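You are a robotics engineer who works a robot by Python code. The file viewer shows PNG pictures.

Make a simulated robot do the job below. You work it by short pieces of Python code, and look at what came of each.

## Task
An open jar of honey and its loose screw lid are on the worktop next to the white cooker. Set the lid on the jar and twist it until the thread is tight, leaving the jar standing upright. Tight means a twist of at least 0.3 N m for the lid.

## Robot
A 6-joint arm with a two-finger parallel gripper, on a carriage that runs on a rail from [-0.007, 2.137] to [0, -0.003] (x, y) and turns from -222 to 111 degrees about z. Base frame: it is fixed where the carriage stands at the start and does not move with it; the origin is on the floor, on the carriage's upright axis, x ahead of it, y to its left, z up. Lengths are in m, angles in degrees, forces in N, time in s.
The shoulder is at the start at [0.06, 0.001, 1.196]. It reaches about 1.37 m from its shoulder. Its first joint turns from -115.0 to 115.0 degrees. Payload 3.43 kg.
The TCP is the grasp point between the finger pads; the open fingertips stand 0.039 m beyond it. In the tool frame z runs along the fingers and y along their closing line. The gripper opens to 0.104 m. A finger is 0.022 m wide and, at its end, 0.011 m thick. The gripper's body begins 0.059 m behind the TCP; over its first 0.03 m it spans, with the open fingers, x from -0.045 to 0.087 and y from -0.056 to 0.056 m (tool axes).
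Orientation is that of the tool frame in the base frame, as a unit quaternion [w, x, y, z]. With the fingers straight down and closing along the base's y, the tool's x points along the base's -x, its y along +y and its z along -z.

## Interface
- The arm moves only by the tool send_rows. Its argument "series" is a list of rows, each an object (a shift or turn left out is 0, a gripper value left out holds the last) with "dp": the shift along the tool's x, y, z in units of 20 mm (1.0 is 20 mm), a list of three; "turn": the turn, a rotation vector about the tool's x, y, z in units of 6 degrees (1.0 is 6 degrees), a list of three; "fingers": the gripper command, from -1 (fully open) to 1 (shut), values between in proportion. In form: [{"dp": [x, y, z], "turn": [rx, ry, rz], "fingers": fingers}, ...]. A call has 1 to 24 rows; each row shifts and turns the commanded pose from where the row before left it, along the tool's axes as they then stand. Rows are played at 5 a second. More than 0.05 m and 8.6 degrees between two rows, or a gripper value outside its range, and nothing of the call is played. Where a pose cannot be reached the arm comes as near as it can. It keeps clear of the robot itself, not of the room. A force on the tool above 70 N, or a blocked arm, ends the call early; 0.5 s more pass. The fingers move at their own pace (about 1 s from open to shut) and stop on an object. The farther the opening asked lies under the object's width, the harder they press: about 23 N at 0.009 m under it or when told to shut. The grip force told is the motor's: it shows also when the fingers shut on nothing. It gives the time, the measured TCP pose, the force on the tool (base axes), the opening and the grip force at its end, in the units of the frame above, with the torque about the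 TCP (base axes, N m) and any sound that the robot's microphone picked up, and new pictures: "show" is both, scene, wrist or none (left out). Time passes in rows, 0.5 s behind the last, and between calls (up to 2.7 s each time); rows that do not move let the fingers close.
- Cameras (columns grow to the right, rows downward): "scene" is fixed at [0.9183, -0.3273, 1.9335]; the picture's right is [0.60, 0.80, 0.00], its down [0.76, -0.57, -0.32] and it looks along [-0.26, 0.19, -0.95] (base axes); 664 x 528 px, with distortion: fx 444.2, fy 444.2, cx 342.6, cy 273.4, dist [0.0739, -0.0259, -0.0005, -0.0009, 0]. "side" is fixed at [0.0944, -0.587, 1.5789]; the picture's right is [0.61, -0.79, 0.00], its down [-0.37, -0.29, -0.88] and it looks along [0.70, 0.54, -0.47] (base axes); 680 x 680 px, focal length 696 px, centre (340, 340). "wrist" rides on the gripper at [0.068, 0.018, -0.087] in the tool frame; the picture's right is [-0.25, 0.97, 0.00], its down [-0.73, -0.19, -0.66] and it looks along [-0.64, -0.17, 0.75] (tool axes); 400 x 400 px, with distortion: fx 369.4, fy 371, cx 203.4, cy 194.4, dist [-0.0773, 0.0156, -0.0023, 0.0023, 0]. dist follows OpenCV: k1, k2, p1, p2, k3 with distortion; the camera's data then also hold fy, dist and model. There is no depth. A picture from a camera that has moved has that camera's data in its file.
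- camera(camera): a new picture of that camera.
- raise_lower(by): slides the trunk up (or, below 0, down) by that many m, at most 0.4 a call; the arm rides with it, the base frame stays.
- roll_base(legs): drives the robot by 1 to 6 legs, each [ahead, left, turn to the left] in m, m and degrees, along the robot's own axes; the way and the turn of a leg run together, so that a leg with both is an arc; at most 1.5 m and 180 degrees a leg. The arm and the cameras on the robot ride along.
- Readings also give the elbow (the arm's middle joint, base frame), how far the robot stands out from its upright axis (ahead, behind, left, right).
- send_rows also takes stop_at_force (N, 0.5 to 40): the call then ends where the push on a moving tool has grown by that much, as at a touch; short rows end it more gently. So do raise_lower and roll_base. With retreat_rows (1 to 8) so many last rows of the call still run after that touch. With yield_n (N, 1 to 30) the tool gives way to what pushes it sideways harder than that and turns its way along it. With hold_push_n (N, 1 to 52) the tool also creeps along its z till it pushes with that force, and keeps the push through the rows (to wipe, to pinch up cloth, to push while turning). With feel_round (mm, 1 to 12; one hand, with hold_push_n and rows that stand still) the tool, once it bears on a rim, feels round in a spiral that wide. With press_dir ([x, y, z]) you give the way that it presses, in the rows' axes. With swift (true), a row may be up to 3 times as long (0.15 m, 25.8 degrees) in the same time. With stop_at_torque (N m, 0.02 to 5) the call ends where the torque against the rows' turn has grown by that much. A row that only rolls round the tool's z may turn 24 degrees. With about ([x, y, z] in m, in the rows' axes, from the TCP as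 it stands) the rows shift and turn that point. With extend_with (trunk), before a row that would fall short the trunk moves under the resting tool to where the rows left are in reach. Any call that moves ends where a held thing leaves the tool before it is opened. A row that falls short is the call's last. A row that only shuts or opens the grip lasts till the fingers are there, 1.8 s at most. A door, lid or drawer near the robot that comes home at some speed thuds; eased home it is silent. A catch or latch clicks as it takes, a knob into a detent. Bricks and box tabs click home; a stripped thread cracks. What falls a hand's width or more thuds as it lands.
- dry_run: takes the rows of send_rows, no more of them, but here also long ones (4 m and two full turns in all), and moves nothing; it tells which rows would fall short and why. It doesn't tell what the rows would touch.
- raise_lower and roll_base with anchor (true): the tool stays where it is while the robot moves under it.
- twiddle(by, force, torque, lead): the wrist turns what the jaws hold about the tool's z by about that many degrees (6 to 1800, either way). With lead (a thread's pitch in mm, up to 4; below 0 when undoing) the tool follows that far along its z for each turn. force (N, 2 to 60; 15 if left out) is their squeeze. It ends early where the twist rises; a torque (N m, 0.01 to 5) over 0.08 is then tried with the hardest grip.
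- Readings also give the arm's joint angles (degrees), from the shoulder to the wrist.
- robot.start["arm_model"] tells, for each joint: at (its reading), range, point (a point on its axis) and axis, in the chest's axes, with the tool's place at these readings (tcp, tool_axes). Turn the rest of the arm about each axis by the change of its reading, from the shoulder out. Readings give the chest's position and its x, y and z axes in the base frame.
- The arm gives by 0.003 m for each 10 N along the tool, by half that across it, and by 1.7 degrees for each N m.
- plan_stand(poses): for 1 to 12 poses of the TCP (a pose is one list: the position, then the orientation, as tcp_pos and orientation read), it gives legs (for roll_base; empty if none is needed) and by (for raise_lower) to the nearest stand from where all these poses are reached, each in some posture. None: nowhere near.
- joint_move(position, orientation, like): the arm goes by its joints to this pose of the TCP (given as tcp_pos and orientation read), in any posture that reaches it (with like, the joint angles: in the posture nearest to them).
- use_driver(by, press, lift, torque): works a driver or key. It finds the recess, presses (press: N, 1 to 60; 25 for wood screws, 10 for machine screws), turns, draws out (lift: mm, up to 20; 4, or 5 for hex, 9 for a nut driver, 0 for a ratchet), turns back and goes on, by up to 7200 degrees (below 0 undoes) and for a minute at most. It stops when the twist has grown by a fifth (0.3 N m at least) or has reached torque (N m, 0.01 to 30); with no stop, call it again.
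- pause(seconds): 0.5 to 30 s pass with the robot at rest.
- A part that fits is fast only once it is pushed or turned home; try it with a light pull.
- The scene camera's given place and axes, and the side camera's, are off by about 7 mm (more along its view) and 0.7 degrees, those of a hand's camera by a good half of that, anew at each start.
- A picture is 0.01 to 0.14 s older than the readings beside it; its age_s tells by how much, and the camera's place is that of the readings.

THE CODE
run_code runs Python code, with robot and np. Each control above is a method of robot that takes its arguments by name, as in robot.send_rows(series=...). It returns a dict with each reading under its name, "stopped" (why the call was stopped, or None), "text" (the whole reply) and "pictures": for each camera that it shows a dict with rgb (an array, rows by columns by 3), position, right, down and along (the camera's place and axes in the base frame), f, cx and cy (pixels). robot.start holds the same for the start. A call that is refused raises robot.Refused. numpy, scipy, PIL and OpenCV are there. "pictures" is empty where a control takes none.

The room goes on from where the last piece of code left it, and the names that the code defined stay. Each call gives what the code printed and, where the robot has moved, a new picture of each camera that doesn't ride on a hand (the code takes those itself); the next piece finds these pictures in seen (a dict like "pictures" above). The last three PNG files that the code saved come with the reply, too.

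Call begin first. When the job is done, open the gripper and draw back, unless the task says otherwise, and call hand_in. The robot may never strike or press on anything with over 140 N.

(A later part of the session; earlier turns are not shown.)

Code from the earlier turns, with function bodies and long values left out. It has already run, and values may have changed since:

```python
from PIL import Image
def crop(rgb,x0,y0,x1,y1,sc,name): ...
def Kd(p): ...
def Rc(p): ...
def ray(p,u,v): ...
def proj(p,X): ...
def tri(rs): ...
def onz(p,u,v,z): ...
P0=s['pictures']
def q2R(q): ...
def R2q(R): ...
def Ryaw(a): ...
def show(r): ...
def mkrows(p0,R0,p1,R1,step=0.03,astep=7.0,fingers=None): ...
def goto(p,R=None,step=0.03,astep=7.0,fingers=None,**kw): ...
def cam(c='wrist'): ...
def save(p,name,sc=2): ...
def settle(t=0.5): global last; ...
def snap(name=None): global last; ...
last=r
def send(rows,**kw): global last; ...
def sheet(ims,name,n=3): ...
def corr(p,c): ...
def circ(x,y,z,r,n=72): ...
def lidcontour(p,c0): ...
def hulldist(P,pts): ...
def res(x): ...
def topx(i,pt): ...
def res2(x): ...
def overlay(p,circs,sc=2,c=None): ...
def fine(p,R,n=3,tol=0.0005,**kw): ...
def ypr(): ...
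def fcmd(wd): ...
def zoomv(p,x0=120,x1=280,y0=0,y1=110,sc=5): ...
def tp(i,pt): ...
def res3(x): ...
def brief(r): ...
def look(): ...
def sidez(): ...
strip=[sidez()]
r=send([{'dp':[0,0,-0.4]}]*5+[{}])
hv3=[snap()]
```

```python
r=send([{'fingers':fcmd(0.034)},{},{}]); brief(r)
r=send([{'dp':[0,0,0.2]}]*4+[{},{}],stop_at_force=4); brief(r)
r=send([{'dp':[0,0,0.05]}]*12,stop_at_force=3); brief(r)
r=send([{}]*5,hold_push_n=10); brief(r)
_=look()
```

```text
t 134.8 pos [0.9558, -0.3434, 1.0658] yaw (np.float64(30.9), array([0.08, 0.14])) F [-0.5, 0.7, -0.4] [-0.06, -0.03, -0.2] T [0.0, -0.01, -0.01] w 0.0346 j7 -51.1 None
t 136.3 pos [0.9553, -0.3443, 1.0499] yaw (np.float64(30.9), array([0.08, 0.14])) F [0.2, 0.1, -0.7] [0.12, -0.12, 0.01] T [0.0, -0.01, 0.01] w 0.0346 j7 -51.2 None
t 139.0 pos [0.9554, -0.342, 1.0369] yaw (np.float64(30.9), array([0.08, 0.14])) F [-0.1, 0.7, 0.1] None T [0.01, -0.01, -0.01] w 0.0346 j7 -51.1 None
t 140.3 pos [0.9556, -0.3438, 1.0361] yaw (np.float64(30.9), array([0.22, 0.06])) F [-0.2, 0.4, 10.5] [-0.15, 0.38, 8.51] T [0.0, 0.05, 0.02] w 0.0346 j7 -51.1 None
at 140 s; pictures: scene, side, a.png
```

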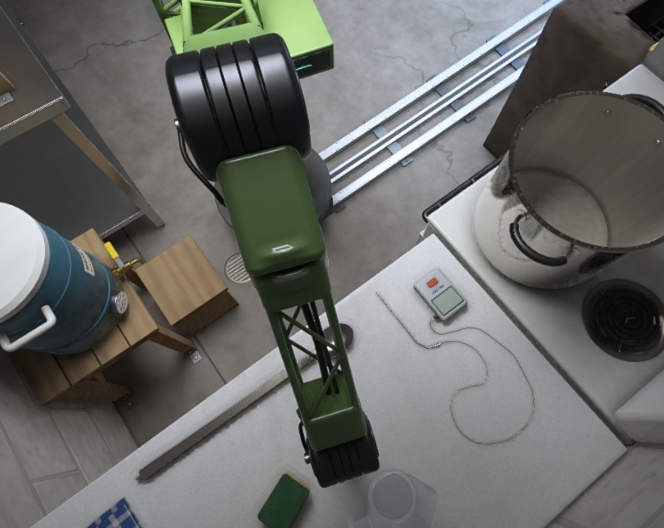

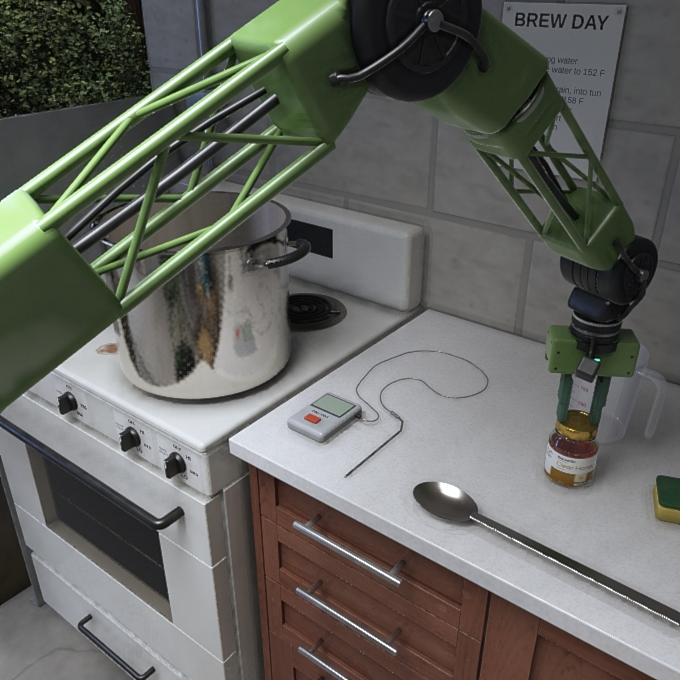

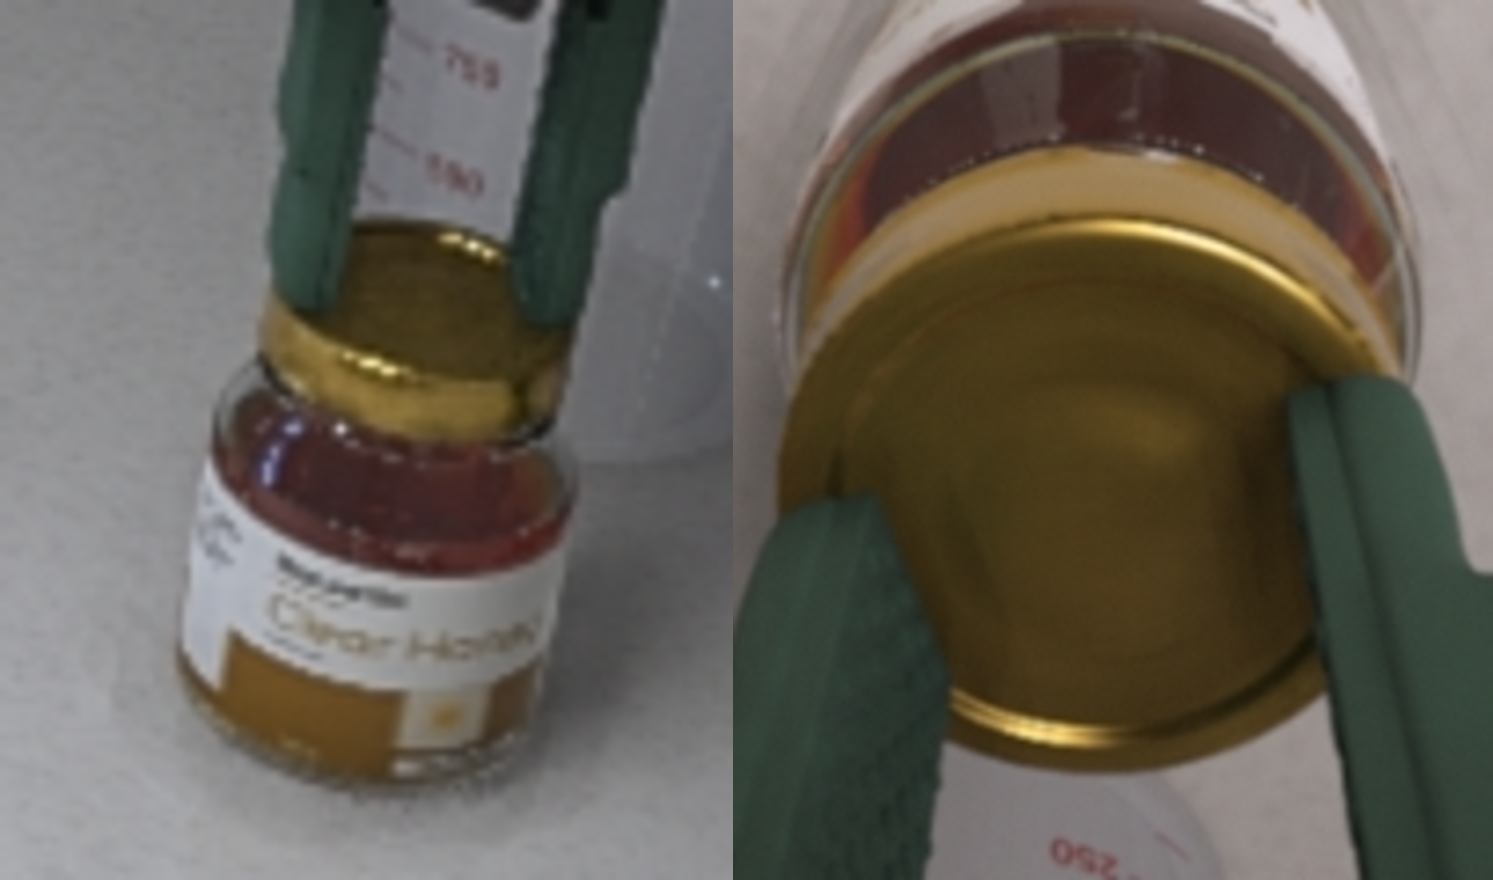

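```python
strip=[sidez()]; ok=True
for F in (22,34,46):
    r=send([{}]*5,hold_push_n=F); brief(r)
    if r['stopped'] or r['tcp_pos'][2]<1.032 or np.hypot(*r['mean force'][:2])>8: ok=False; break
strip.append(sidez())
def tq(n=6,F=46):
    T=[]
    for i in range(n):
        r=send([{}],hold_push_n=F); T.append(r['wrist_torque'][2])
    return np.round(np.mean(T),3),T
if ok:
    for i in range(4):
        r=send([{'turn':[0,0,0.2]}]*2+[{}],hold_push_n=46); brief(r); strip.append(sidez())
        if r['stopped'] or r['wrist_torque'][2]>0.55 or r['tcp_pos'][2]<1.032: break
    print(tq())
sheet(strip,'b.png',3)
_=look()
```

```text
t 141.5 pos [0.9556, -0.3438, 1.0359] yaw (np.float64(30.7), array([ 0.36, -0.02])) F [-0.6, -0.3, 20.6] [-1.0, 0.51, 19.25] T [0.02, 0.07, 0.04] w 0.0342 j7 -51.1 None
t 142.7 pos [0.9556, -0.3437, 1.0358] yaw (np.float64(30.7), array([ 0.36, -0.02])) F [-1.8, -0.1, 33.7] [-1.56, 0.63, 31.74] T [0.04, 0.11, -0.01] w 0.0342 j7 -51.1 None
t 143.9 pos [0.9555, -0.3437, 1.0357] yaw (np.float64(30.7), array([0.44, 0.12])) F [-2.0, 0.1, 46.7] [-1.93, 0.77, 43.17] T [0.09, 0.16, 0.01] w 0.0342 j7 -51.1 None
t 144.7 pos [0.9555, -0.3438, 1.0357] yaw (np.float64(28.9), array([0.44, 0.11])) F [-1.5, 0.6, 45.3] None T [0.03, 0.21, 0.27] w 0.0342 j7 -49.3 None
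t 145.5 pos [0.9555, -0.3438, 1.0356] yaw (np.float64(26.9), array([0.53, 0.24])) F [-0.8, 0.8, 46.8] None T [0.06, 0.19, 0.37] w 0.0342 j7 -47.3 None
t 146.3 pos [0.9557, -0.344, 1.0356] yaw (np.float64(24.3), array([0.31, 0.18])) F [-2.3, 0.8, 44.2] None T [-0.05, 0.15, 0.39] w 0.0338 j7 -44.8 None
t 147.1 pos [0.9555, -0.3429, 1.0364] yaw (np.float64(21.9), array([0.81, 0.04])) F [-2.1, 1.1, 46.5] None T [0.08, 0.23, 0.44] w 0.0338 j7 -42.4 None
(np.float64(0.233), [0.37, 0.31, 0.25, 0.19, 0.14, 0.14])
at 150 s; pictures: scene, side, b.png, a.png
```

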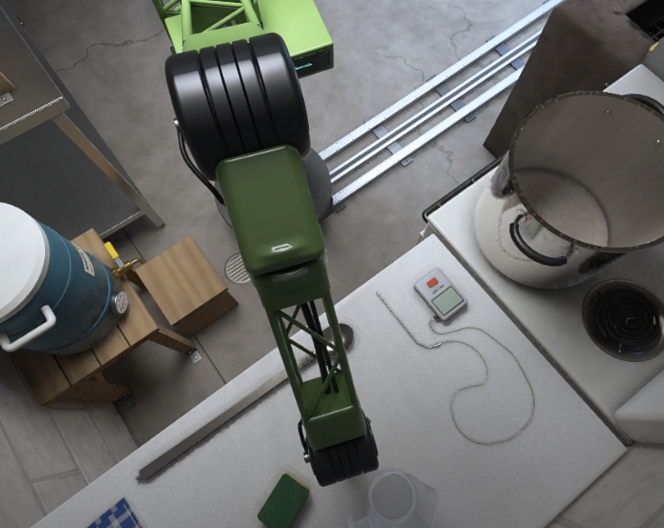

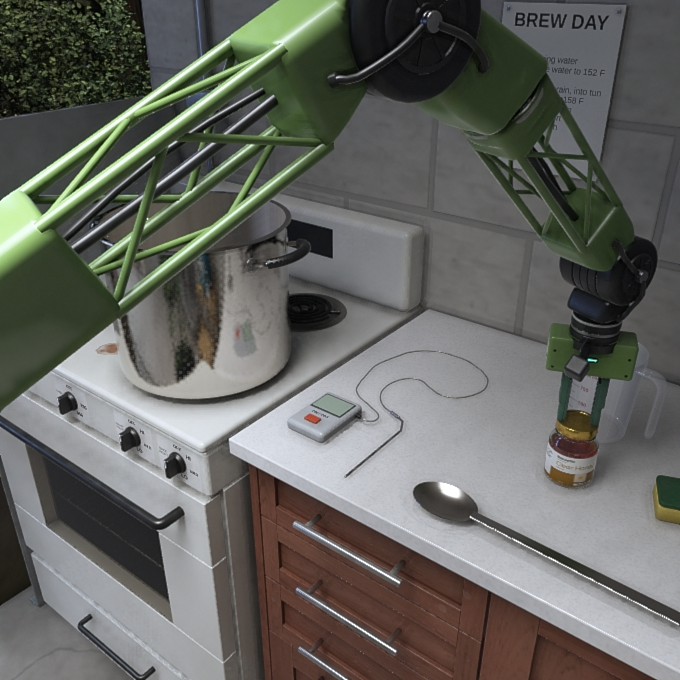

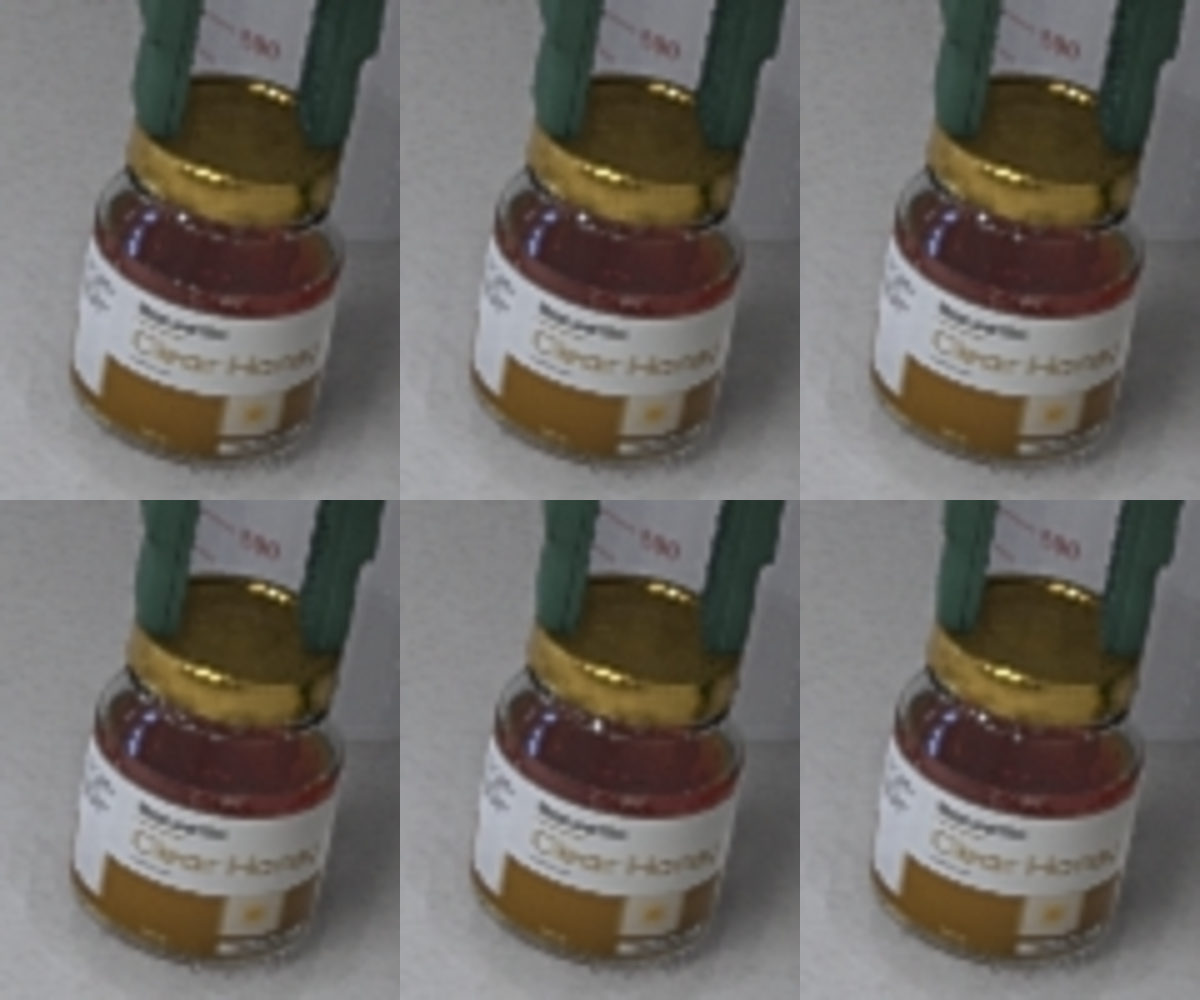

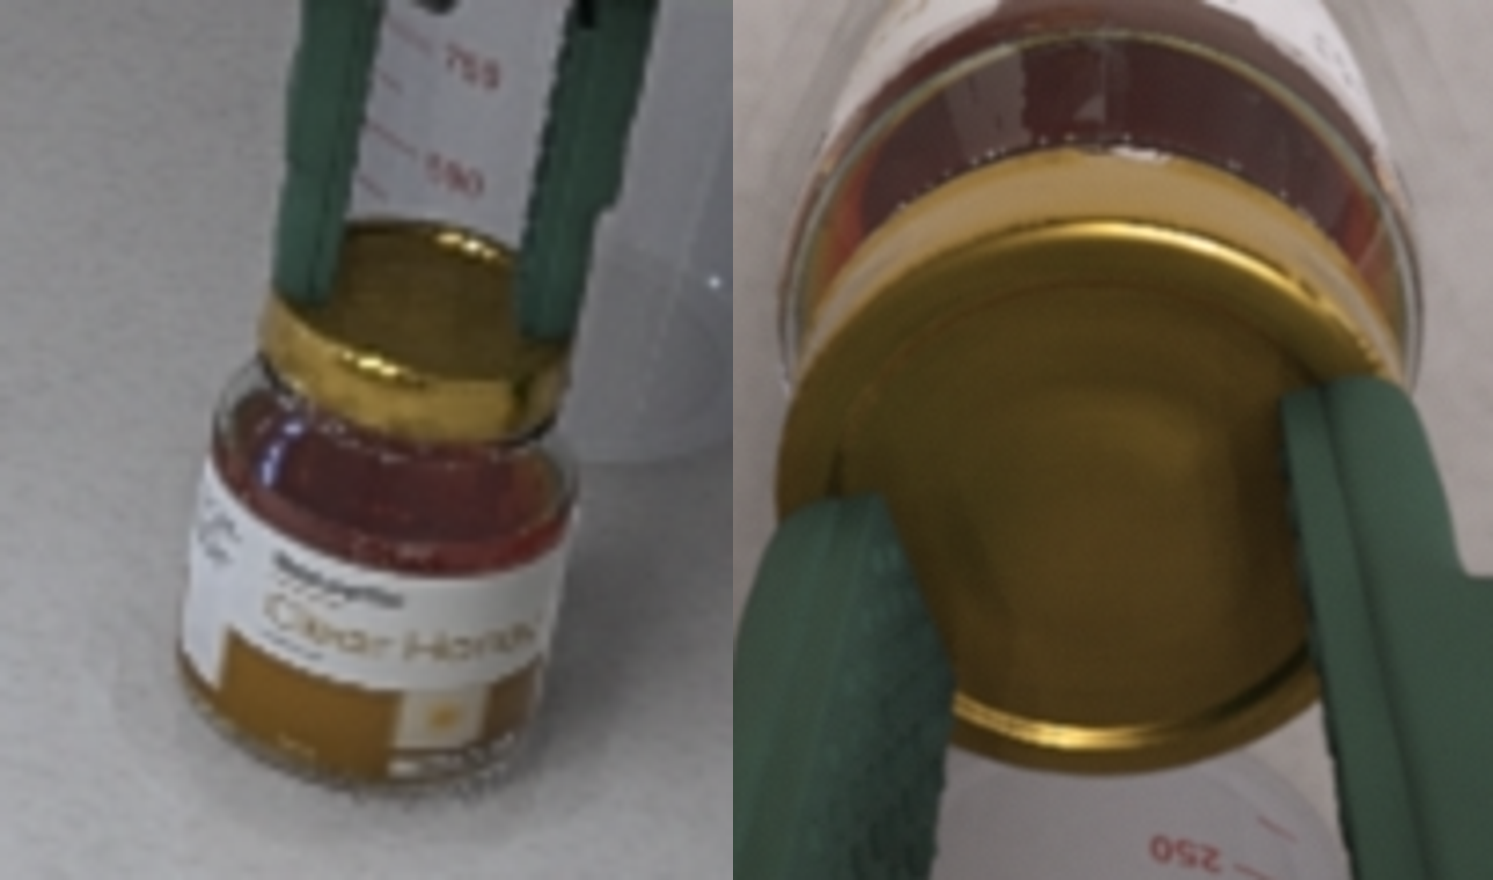

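```python
r=send([{}]*3,hold_push_n=50); brief(r)
strip=[sidez()]; wz=[zoomv(snap(),130,290,10,80,5)]
for i in range(5):
    r=send([{'turn':[0,0,0.2]}]*2+[{}],hold_push_n=50); brief(r); strip.append(sidez()); wz.append(zoomv(snap(),130,290,10,80,5))
    if r['stopped'] or r['wrist_torque'][2]>0.56 or r['tcp_pos'][2]<1.032: break
sheet(strip,'b.png',3); sheet(wz,'a.png',2)
```

```text
t 150.4 pos [0.9555, -0.343, 1.0363] yaw (np.float64(21.4), array([0.56, 0.11])) F [-1.2, 0.6, 49.1] [-1.7, 0.35, 48.42] T [0.03, 0.23, 0.11] w 0.0329 j7 -41.8 None
t 151.4 pos [0.9557, -0.3428, 1.0363] yaw (np.float64(19.6), array([ 0.49, -0.15])) F [-2.9, -0.3, 50.1] None T [0.19, 0.25, 0.41] w 0.0329 j7 -39.6 None
t 152.1 pos [0.9557, -0.343, 1.0363] yaw (np.float64(17.6), array([0.45, 0.07])) F [-1.9, 0.2, 49.7] None T [0.08, 0.2, 0.53] w 0.0328 j7 -37.7 None
t 152.9 pos [0.9558, -0.3432, 1.0362] yaw (np.float64(15.1), array([0.34, 0.05])) F [-2.2, 1.0, 50.1] None T [0.0, 0.19, 0.55] w 0.0328 j7 -35.4 None
t 153.7 pos [0.9558, -0.3432, 1.0361] yaw (np.float64(12.9), array([0.33, 0.15])) F [-2.5, 0.5, 51.9] None T [-0.03, 0.14, 0.57] w 0.0322 j7 -33.2 None
at 154 s; pictures: scene, side, b.png, a.png
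```

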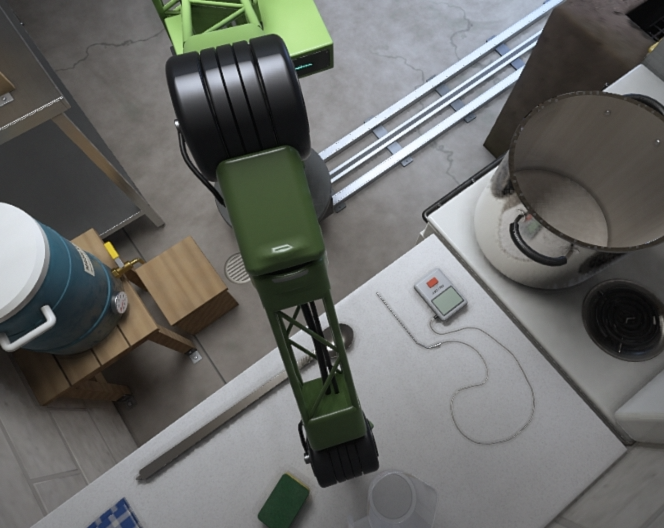

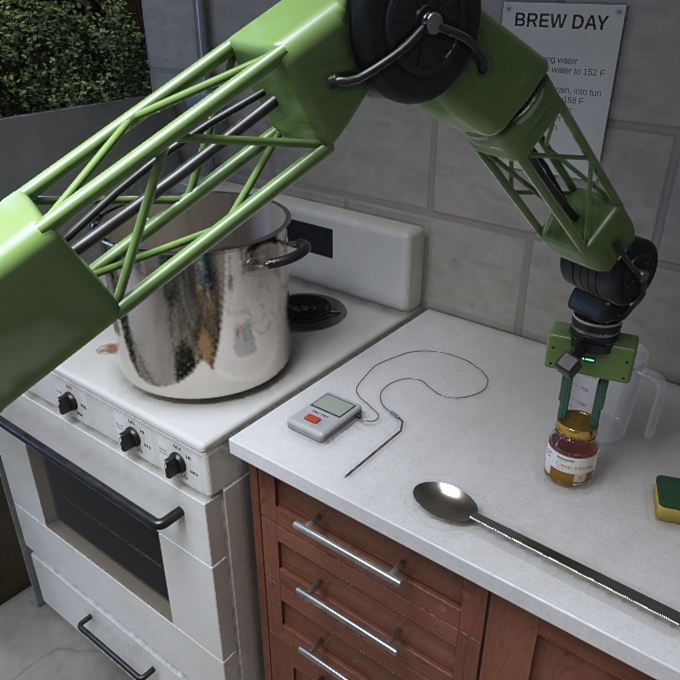

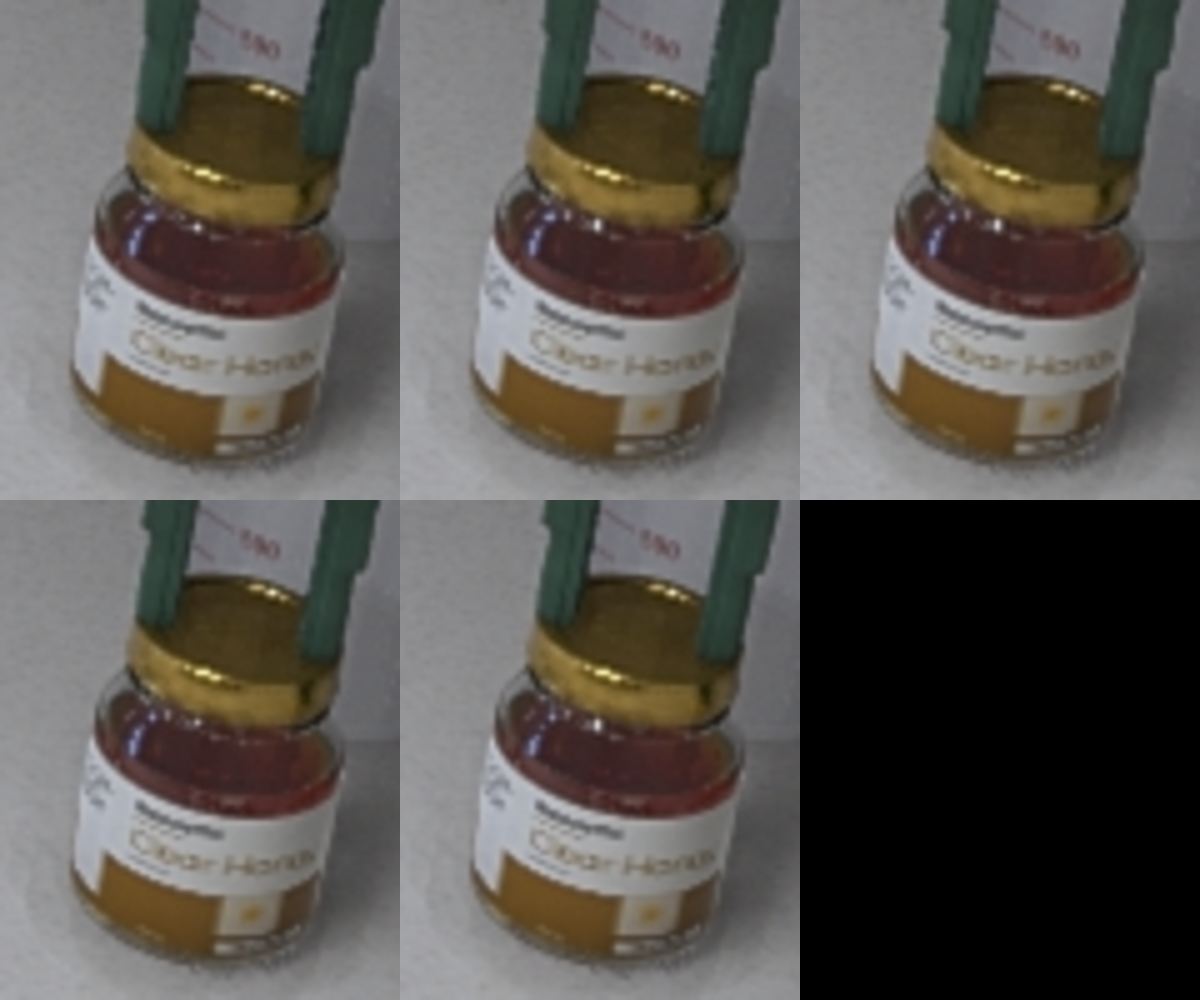

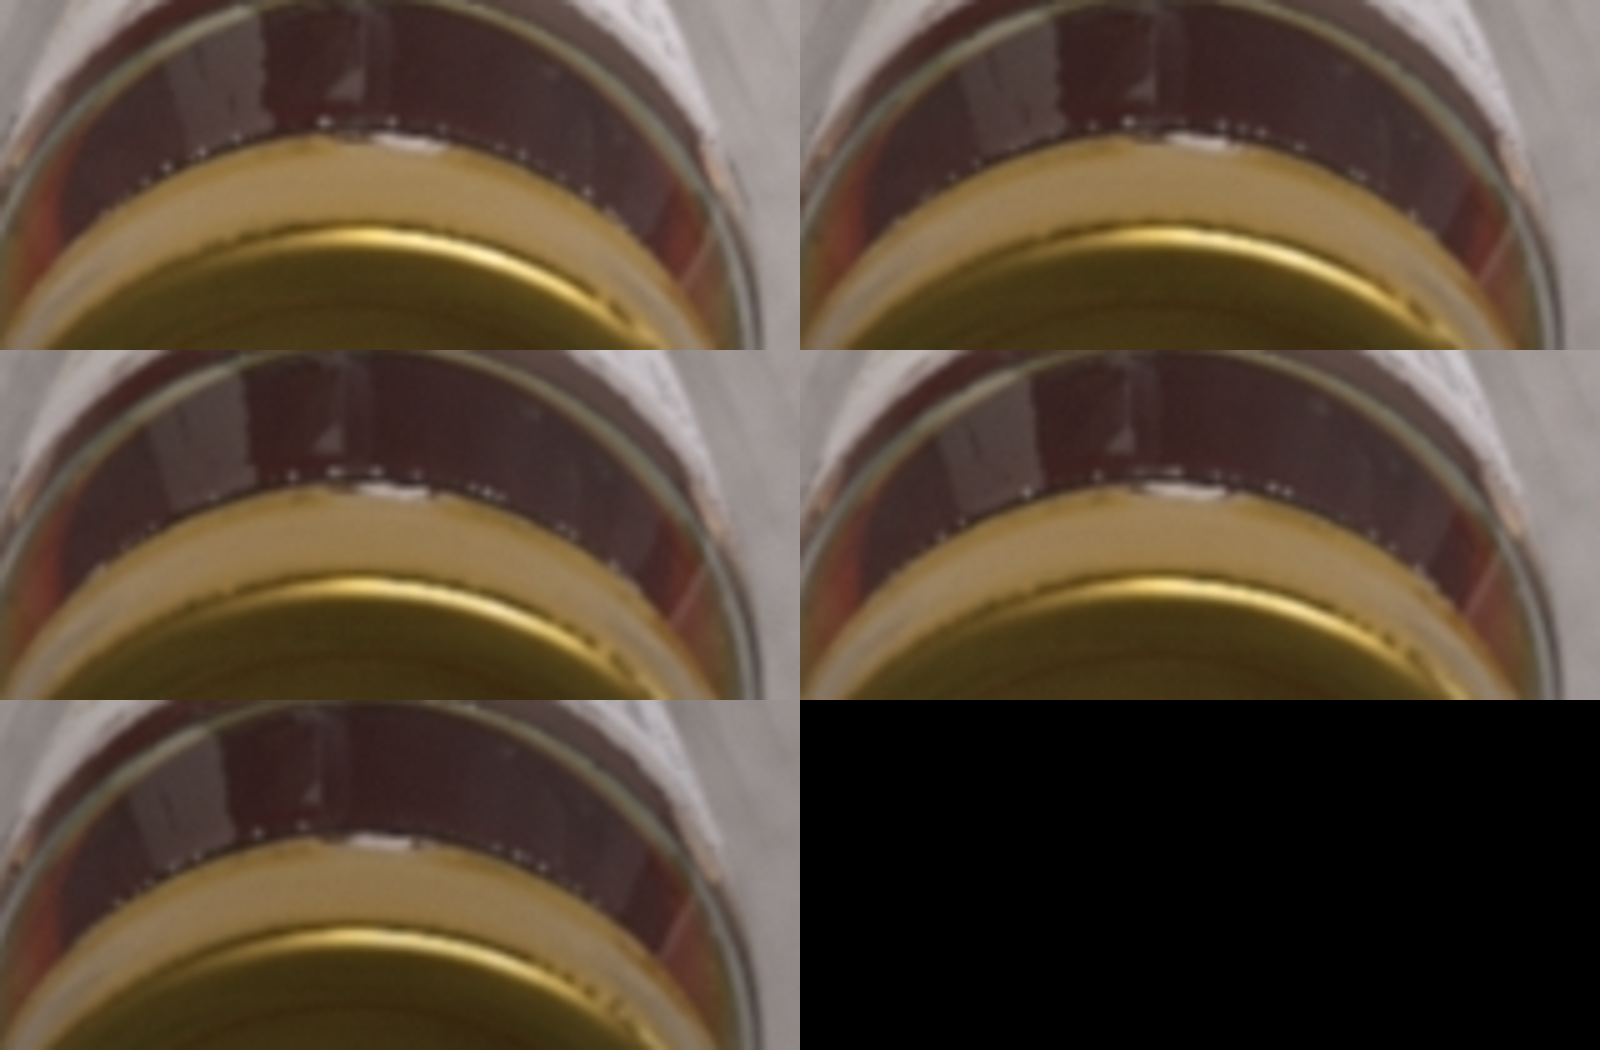

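```python
r=send([{}]*6,hold_push_n=35); brief(r)
r=send([{}]*6,hold_push_n=15); brief(r)
r=send([{}]*6,hold_push_n=2); brief(r)
r=send([{'dp':[0,0,-0.25]}]*5+[{}]); brief(r)
r=send([{'fingers':fcmd(0.078)},{},{}]); brief(r)
JC=np.array([0.9556,-0.3432])
goto([*JC,1.055],Ryaw(10),step=0.005); settle(); brief(last)
r=goto([*JC,1.030],Ryaw(10),step=0.004,stop_at_force=4); settle(); brief(last)
_=look()
```

```text
t 155.1 pos [0.9558, -0.3432, 1.0363] yaw (np.float64(12.2), array([0.44, 0.16])) F [-0.9, 1.2, 35.2] [-1.63, 0.82, 37.78] T [0.05, 0.11, 0.35] w 0.0322 j7 -32.4 None
t 156.5 pos [0.9559, -0.3433, 1.0365] yaw (np.float64(11.8), array([0.34, 0.04])) F [-0.8, 0.5, 15.8] [-0.95, 0.27, 19.19] T [-0.02, 0.09, 0.1] w 0.0322 j7 -32.1 None
t 157.9 pos [0.9559, -0.3432, 1.0366] yaw (np.float64(11.6), array([0.22, 0.14])) F [0.6, -0.2, 3.9] [-0.15, 0.17, 4.66] T [0.0, 0.0, -0.02] w 0.0338 j7 -31.9 None
t 159.4 pos [0.9555, -0.3429, 1.0599] yaw (np.float64(11.6), array([0.22, 0.14])) F [-0.3, 0.2, 0.1] None T [-0.01, 0.01, -0.01] w 0.0346 j7 -31.9 None
t 160.8 pos [0.9555, -0.3429, 1.0595] yaw (np.float64(11.6), array([0.22, 0.14])) F [0.2, 0.6, -0.1] [0.02, 0.04, -0.17] T [-0.07, 0.03, -0.01] w 0.078 j7 -31.9 None
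t 162.0 pos [0.9564, -0.3427, 1.0554] yaw (np.float64(10.1), array([-0.08, -0.35])) F [-0.8, -1.0, -0.7] [-0.18, -0.12, -0.15] T [-0.02, -0.01, -0.01] w 0.078 j7 -29.8 None
t 164.2 pos [0.9551, -0.3435, 1.0312] yaw (np.float64(10.1), array([-0.16,  0.56])) F [0.3, -1.1, 1.1] [-0.34, 0.14, -0.33] T [0.0, 0.02, -0.03] w 0.078 j7 -30.6 None
at 164 s; pictures: scene, side, a.png
```

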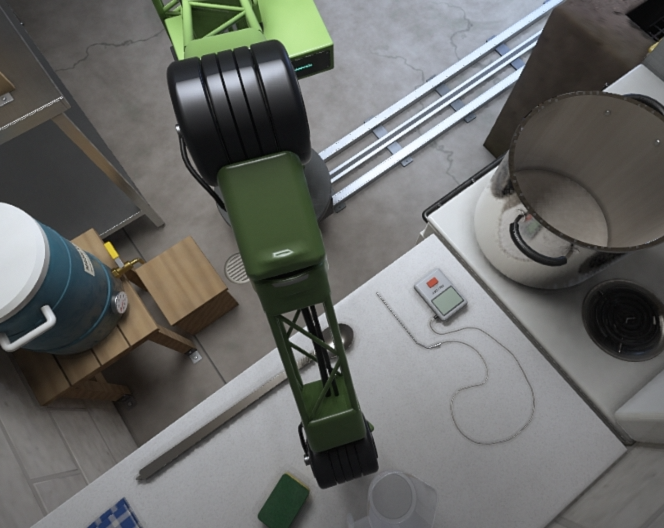

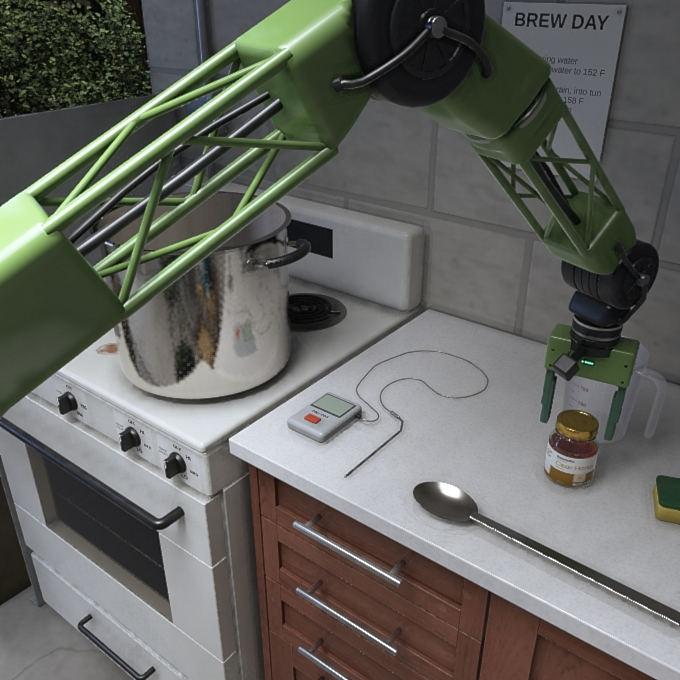

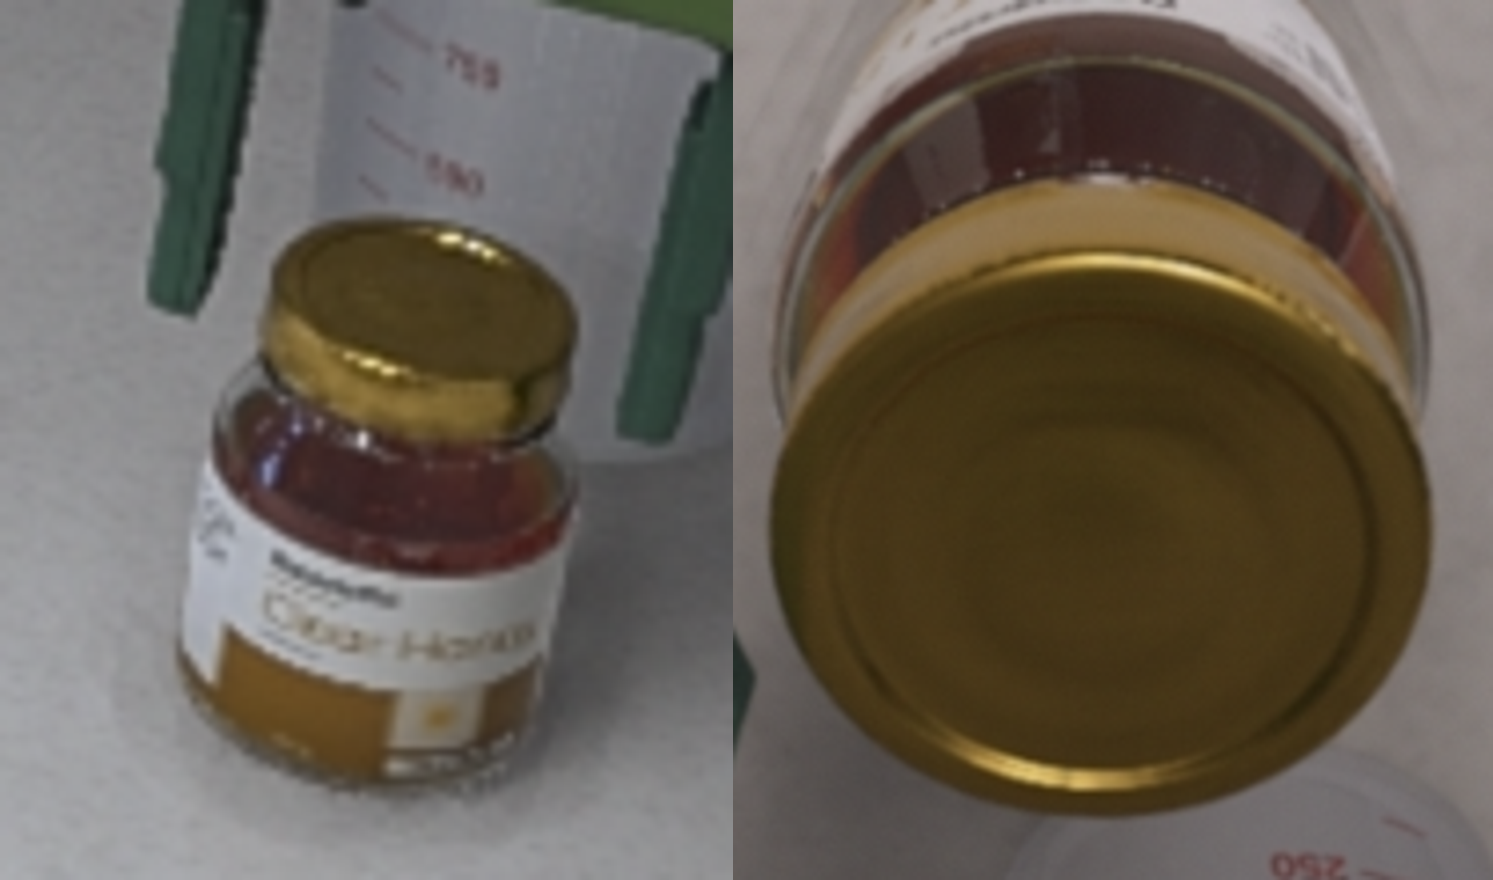

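```python
r=send([{'dp':[0,0,0.1]},{}]); brief(r)
r=send([{'fingers':fcmd(0.063)},{},{}]); r=send([{'fingers':1},{},{},{}]); brief(r)
z0=last['tcp_pos'][2]; strip=[sidez()]
r=send([{'dp':[0,0,-0.1]}]*4+[{},{}]); settle(1); brief(last); strip.append(sidez())
if last['mean force'][2]<-1.5:
    r=send([{'turn':[0,0,-0.5]}]*10+[{},{}]); brief(r); strip.append(sidez())
r=send([{'dp':[0,0,0.04]}]*16,stop_at_force=4); brief(r); settle(1); brief(last); strip.append(sidez())
print(z0)
sheet(strip,'b.png',4)
```

```text
t 164.7 pos [0.9548, -0.3441, 1.029] yaw (np.float64(10.1), array([-0.16,  0.56])) F [-0.5, 0.3, -0.5] None T [0.03, -0.04, -0.03] w 0.078 j7 -30.6 None
t 166.9 pos [0.9548, -0.3441, 1.0291] yaw (np.float64(10.1), array([-0.15,  0.45])) F [-0.1, -1.5, 0.3] [-0.37, -0.62, 0.27] T [-0.04, 0.04, -0.02] w 0.0592 j7 -30.6 None
t 169.4 pos [0.9562, -0.3427, 1.0356] yaw (np.float64(10.1), array([-0.16,  0.56])) F [-0.5, -0.5, -5.0] [-0.19, -0.06, -4.54] T [-0.01, -0.01, 0.04] w 0.0592 j7 -30.6 None
t 171.8 pos [0.9556, -0.3444, 1.0363] yaw (np.float64(39.9), array([-0.44,  0.21])) F [-0.2, 0.5, -5.4] [-0.15, 0.03, -4.71] T [-0.01, 0.01, -0.01] w 0.0592 j7 -60.2 None
t 174.7 pos [0.9557, -0.343, 1.0284] yaw (np.float64(39.8), array([-0.37,  0.35])) F [-0.2, 0.0, -3.0] None T [0.02, -0.03, 0.02] w 0.0592 j7 -60.2 stopped in row 12: the force on the tool changed by as much as was asked; the commanded pose now lies on the row's line, as far along as the tool got
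t 175.7 pos [0.954, -0.3442, 1.0282] yaw (np.float64(39.8), array([-0.37,  0.35])) F [0.0, 1.0, -3.3] [0.19, 0.5, -2.76] T [0.07, 0.0, 0.0] w 0.0592 j7 -60.3 None
1.0291
at 176 s; pictures: scene, side, b.png
```

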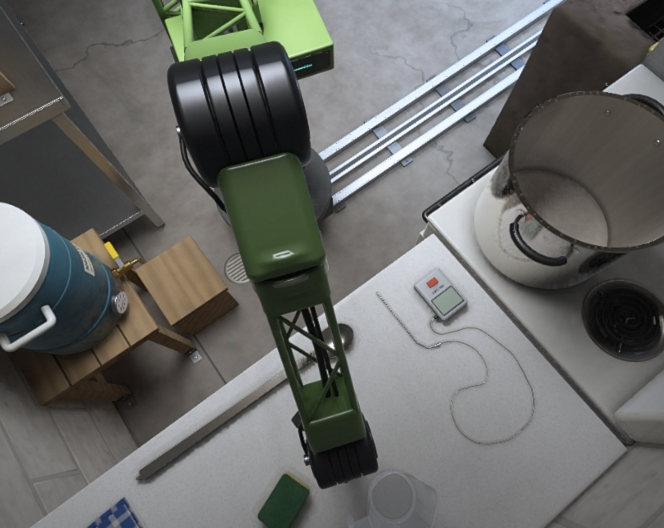

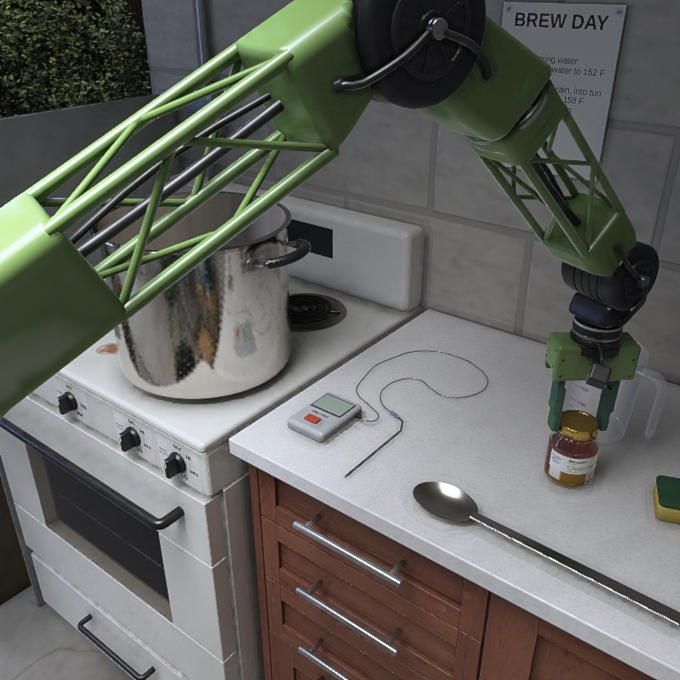

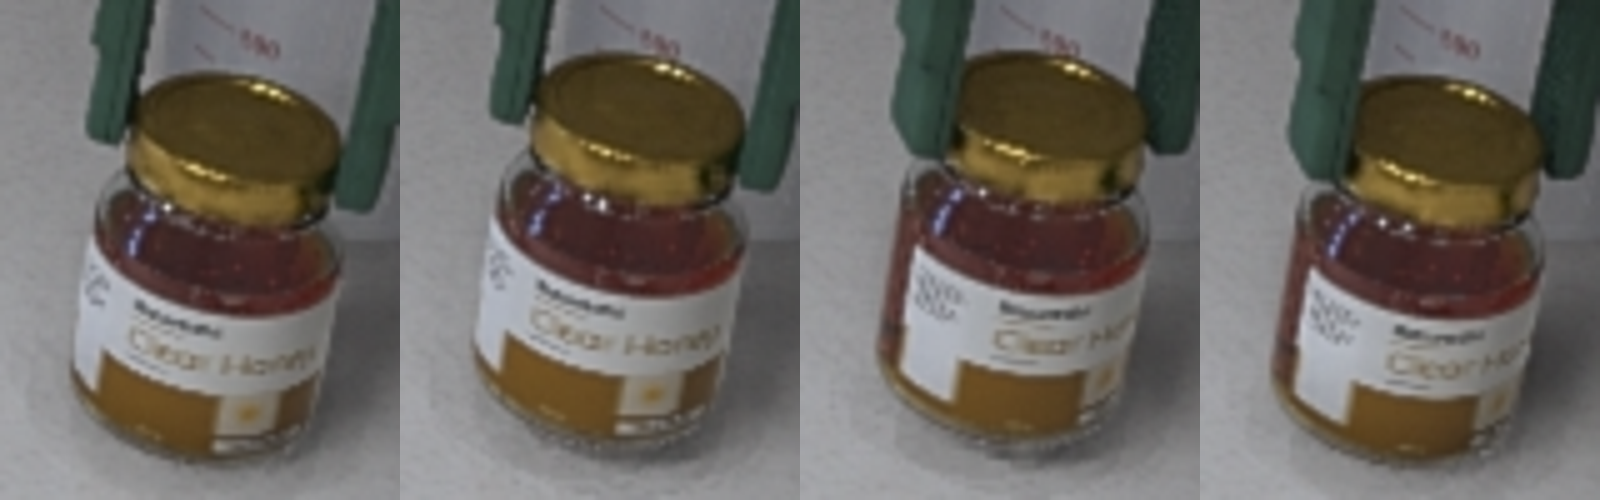

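```python
r=send([{}]*5,hold_push_n=1); brief(r)
r=send([{'fingers':fcmd(0.08)},{},{}]); brief(r)
r=send([{'dp':[0,0,-0.5]}]*4+[{'dp':[0,0,-1.2]}]*3+[{'fingers':-1}]); brief(r); settle()
goto([0.86,-0.30,1.14],Ryaw(0)); settle(); brief(last)
pw=snap('b.png')
goto([0.62,-0.12,1.28],Ryaw(0)); settle(2); print(last['text'])
sd=cam('side'); sc=cam('scene')
def z(p,x0,y0,x1,y1,k): return np.array(Image.fromarray(p['rgb'][y0:y1,x0:x1]).resize(((x1-x0)*k,(y1-y0)*k),Image.BICUBIC))
sheet([z(P0['side'],500,360,660,520,4),z(sd,500,360,660,520,4),z(P0['scene'],280,360,440,520,4),z(sc,280,360,440,520,4)],'a.png',2)
```

```text
t 176.9 pos [0.9541, -0.3444, 1.0281] yaw (np.float64(39.8), array([-0.33,  0.25])) F [-1.0, 0.8, -3.2] [-0.05, 0.11, -3.24] T [-0.05, -0.03, 0.01] w 0.0592 j7 -60.1 None
t 177.9 pos [0.954, -0.3446, 1.0281] yaw (np.float64(39.8), array([0.02, 0.62])) F [1.0, 0.0, -0.1] [0.07, -0.2, -0.57] T [0.02, -0.02, -0.02] w 0.08 j7 -60.7 None
t 180.1 pos [0.9545, -0.3474, 1.1389] yaw (np.float64(39.9), array([-0.16,  0.43])) F [0.1, 0.7, 0.9] None T [0.01, -0.03, 0.0] w 0.104 j7 -60.4 None
t 182.9 pos [0.86, -0.2966, 1.1428] yaw (np.float64(0.0), array([ 0.23, -0.11])) F [-0.6, 0.2, -0.6] [-0.05, 0.21, 0.11] T [0.0, -0.02, 0.01] w 0.104 j7 -19.3 None
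time_s: 187.6
tcp_pos: [0.6189, -0.1209, 1.2786]
orientation: [0.0, -0.001, 1.0, 0.002]
wrist_force: [0.2, 0.4, 0.1]
mean force: [-0.07, -0.18, 0.02]
wrist_torque: [-0.01, 0.0, 0.01]
width: 0.104
grip_force: 0.1
joint angles: [-4.8, 18.3, 0.0, 125.3, 0.2, 36.5, -10.9]
elbow: [0.3153, -0.0654, 1.8374]
trunk travel left (down, up): [-0.811, 0.179]
robot x, y, heading: [-0.0022, 0.0001, -15.3]
stands out: [0.692, 0.768, 2.315, 0.261]
chest position: [-0.0001, -0.0002, 1.1967]
chest axes: [[0.9639, -0.2663, 0.0], [0.2663, 0.9639, 0.0], [0.0, 0.0, 1.0]]
at 188 s; pictures: scene, side, b.png, a.png
```

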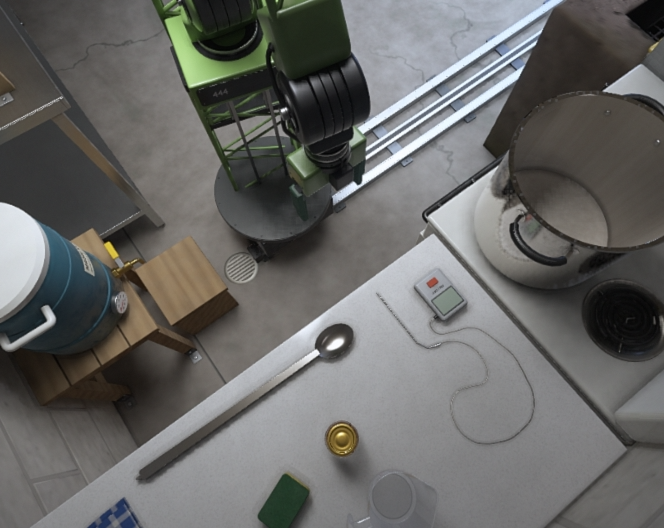

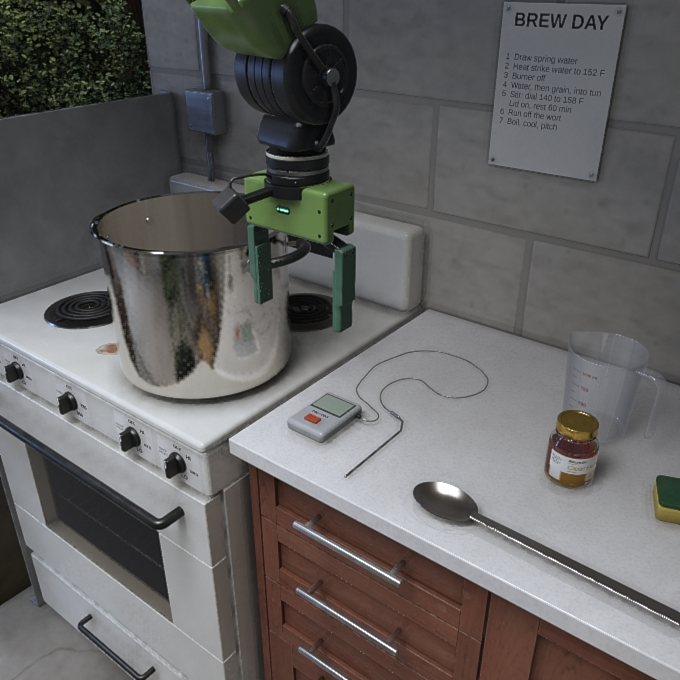

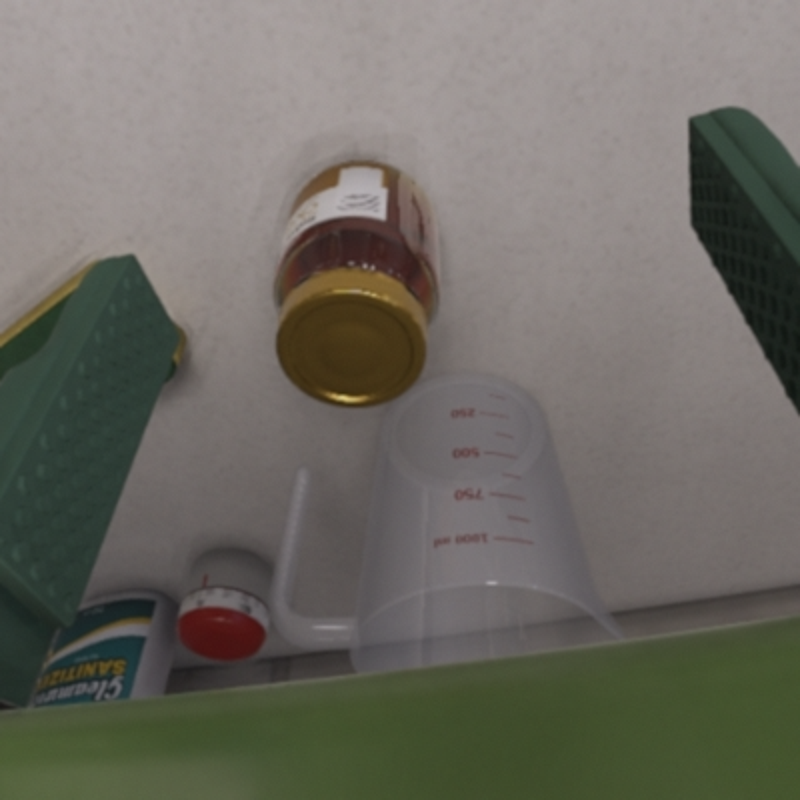

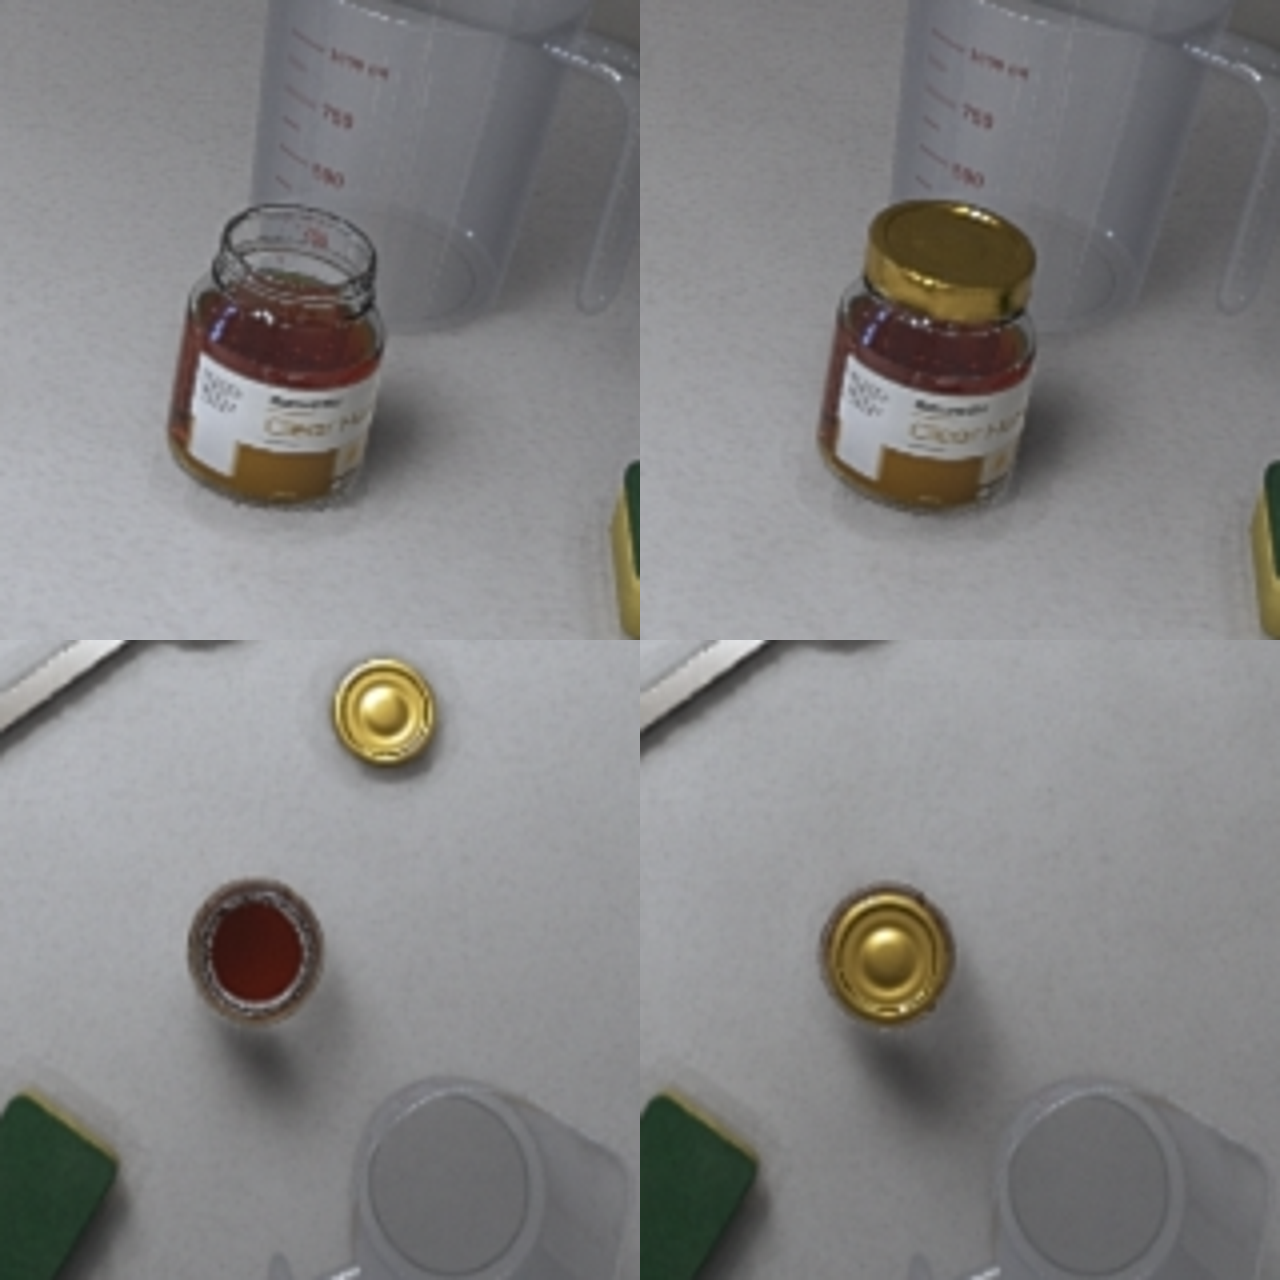

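Request:
hand_in()

```text
Handed in.
```

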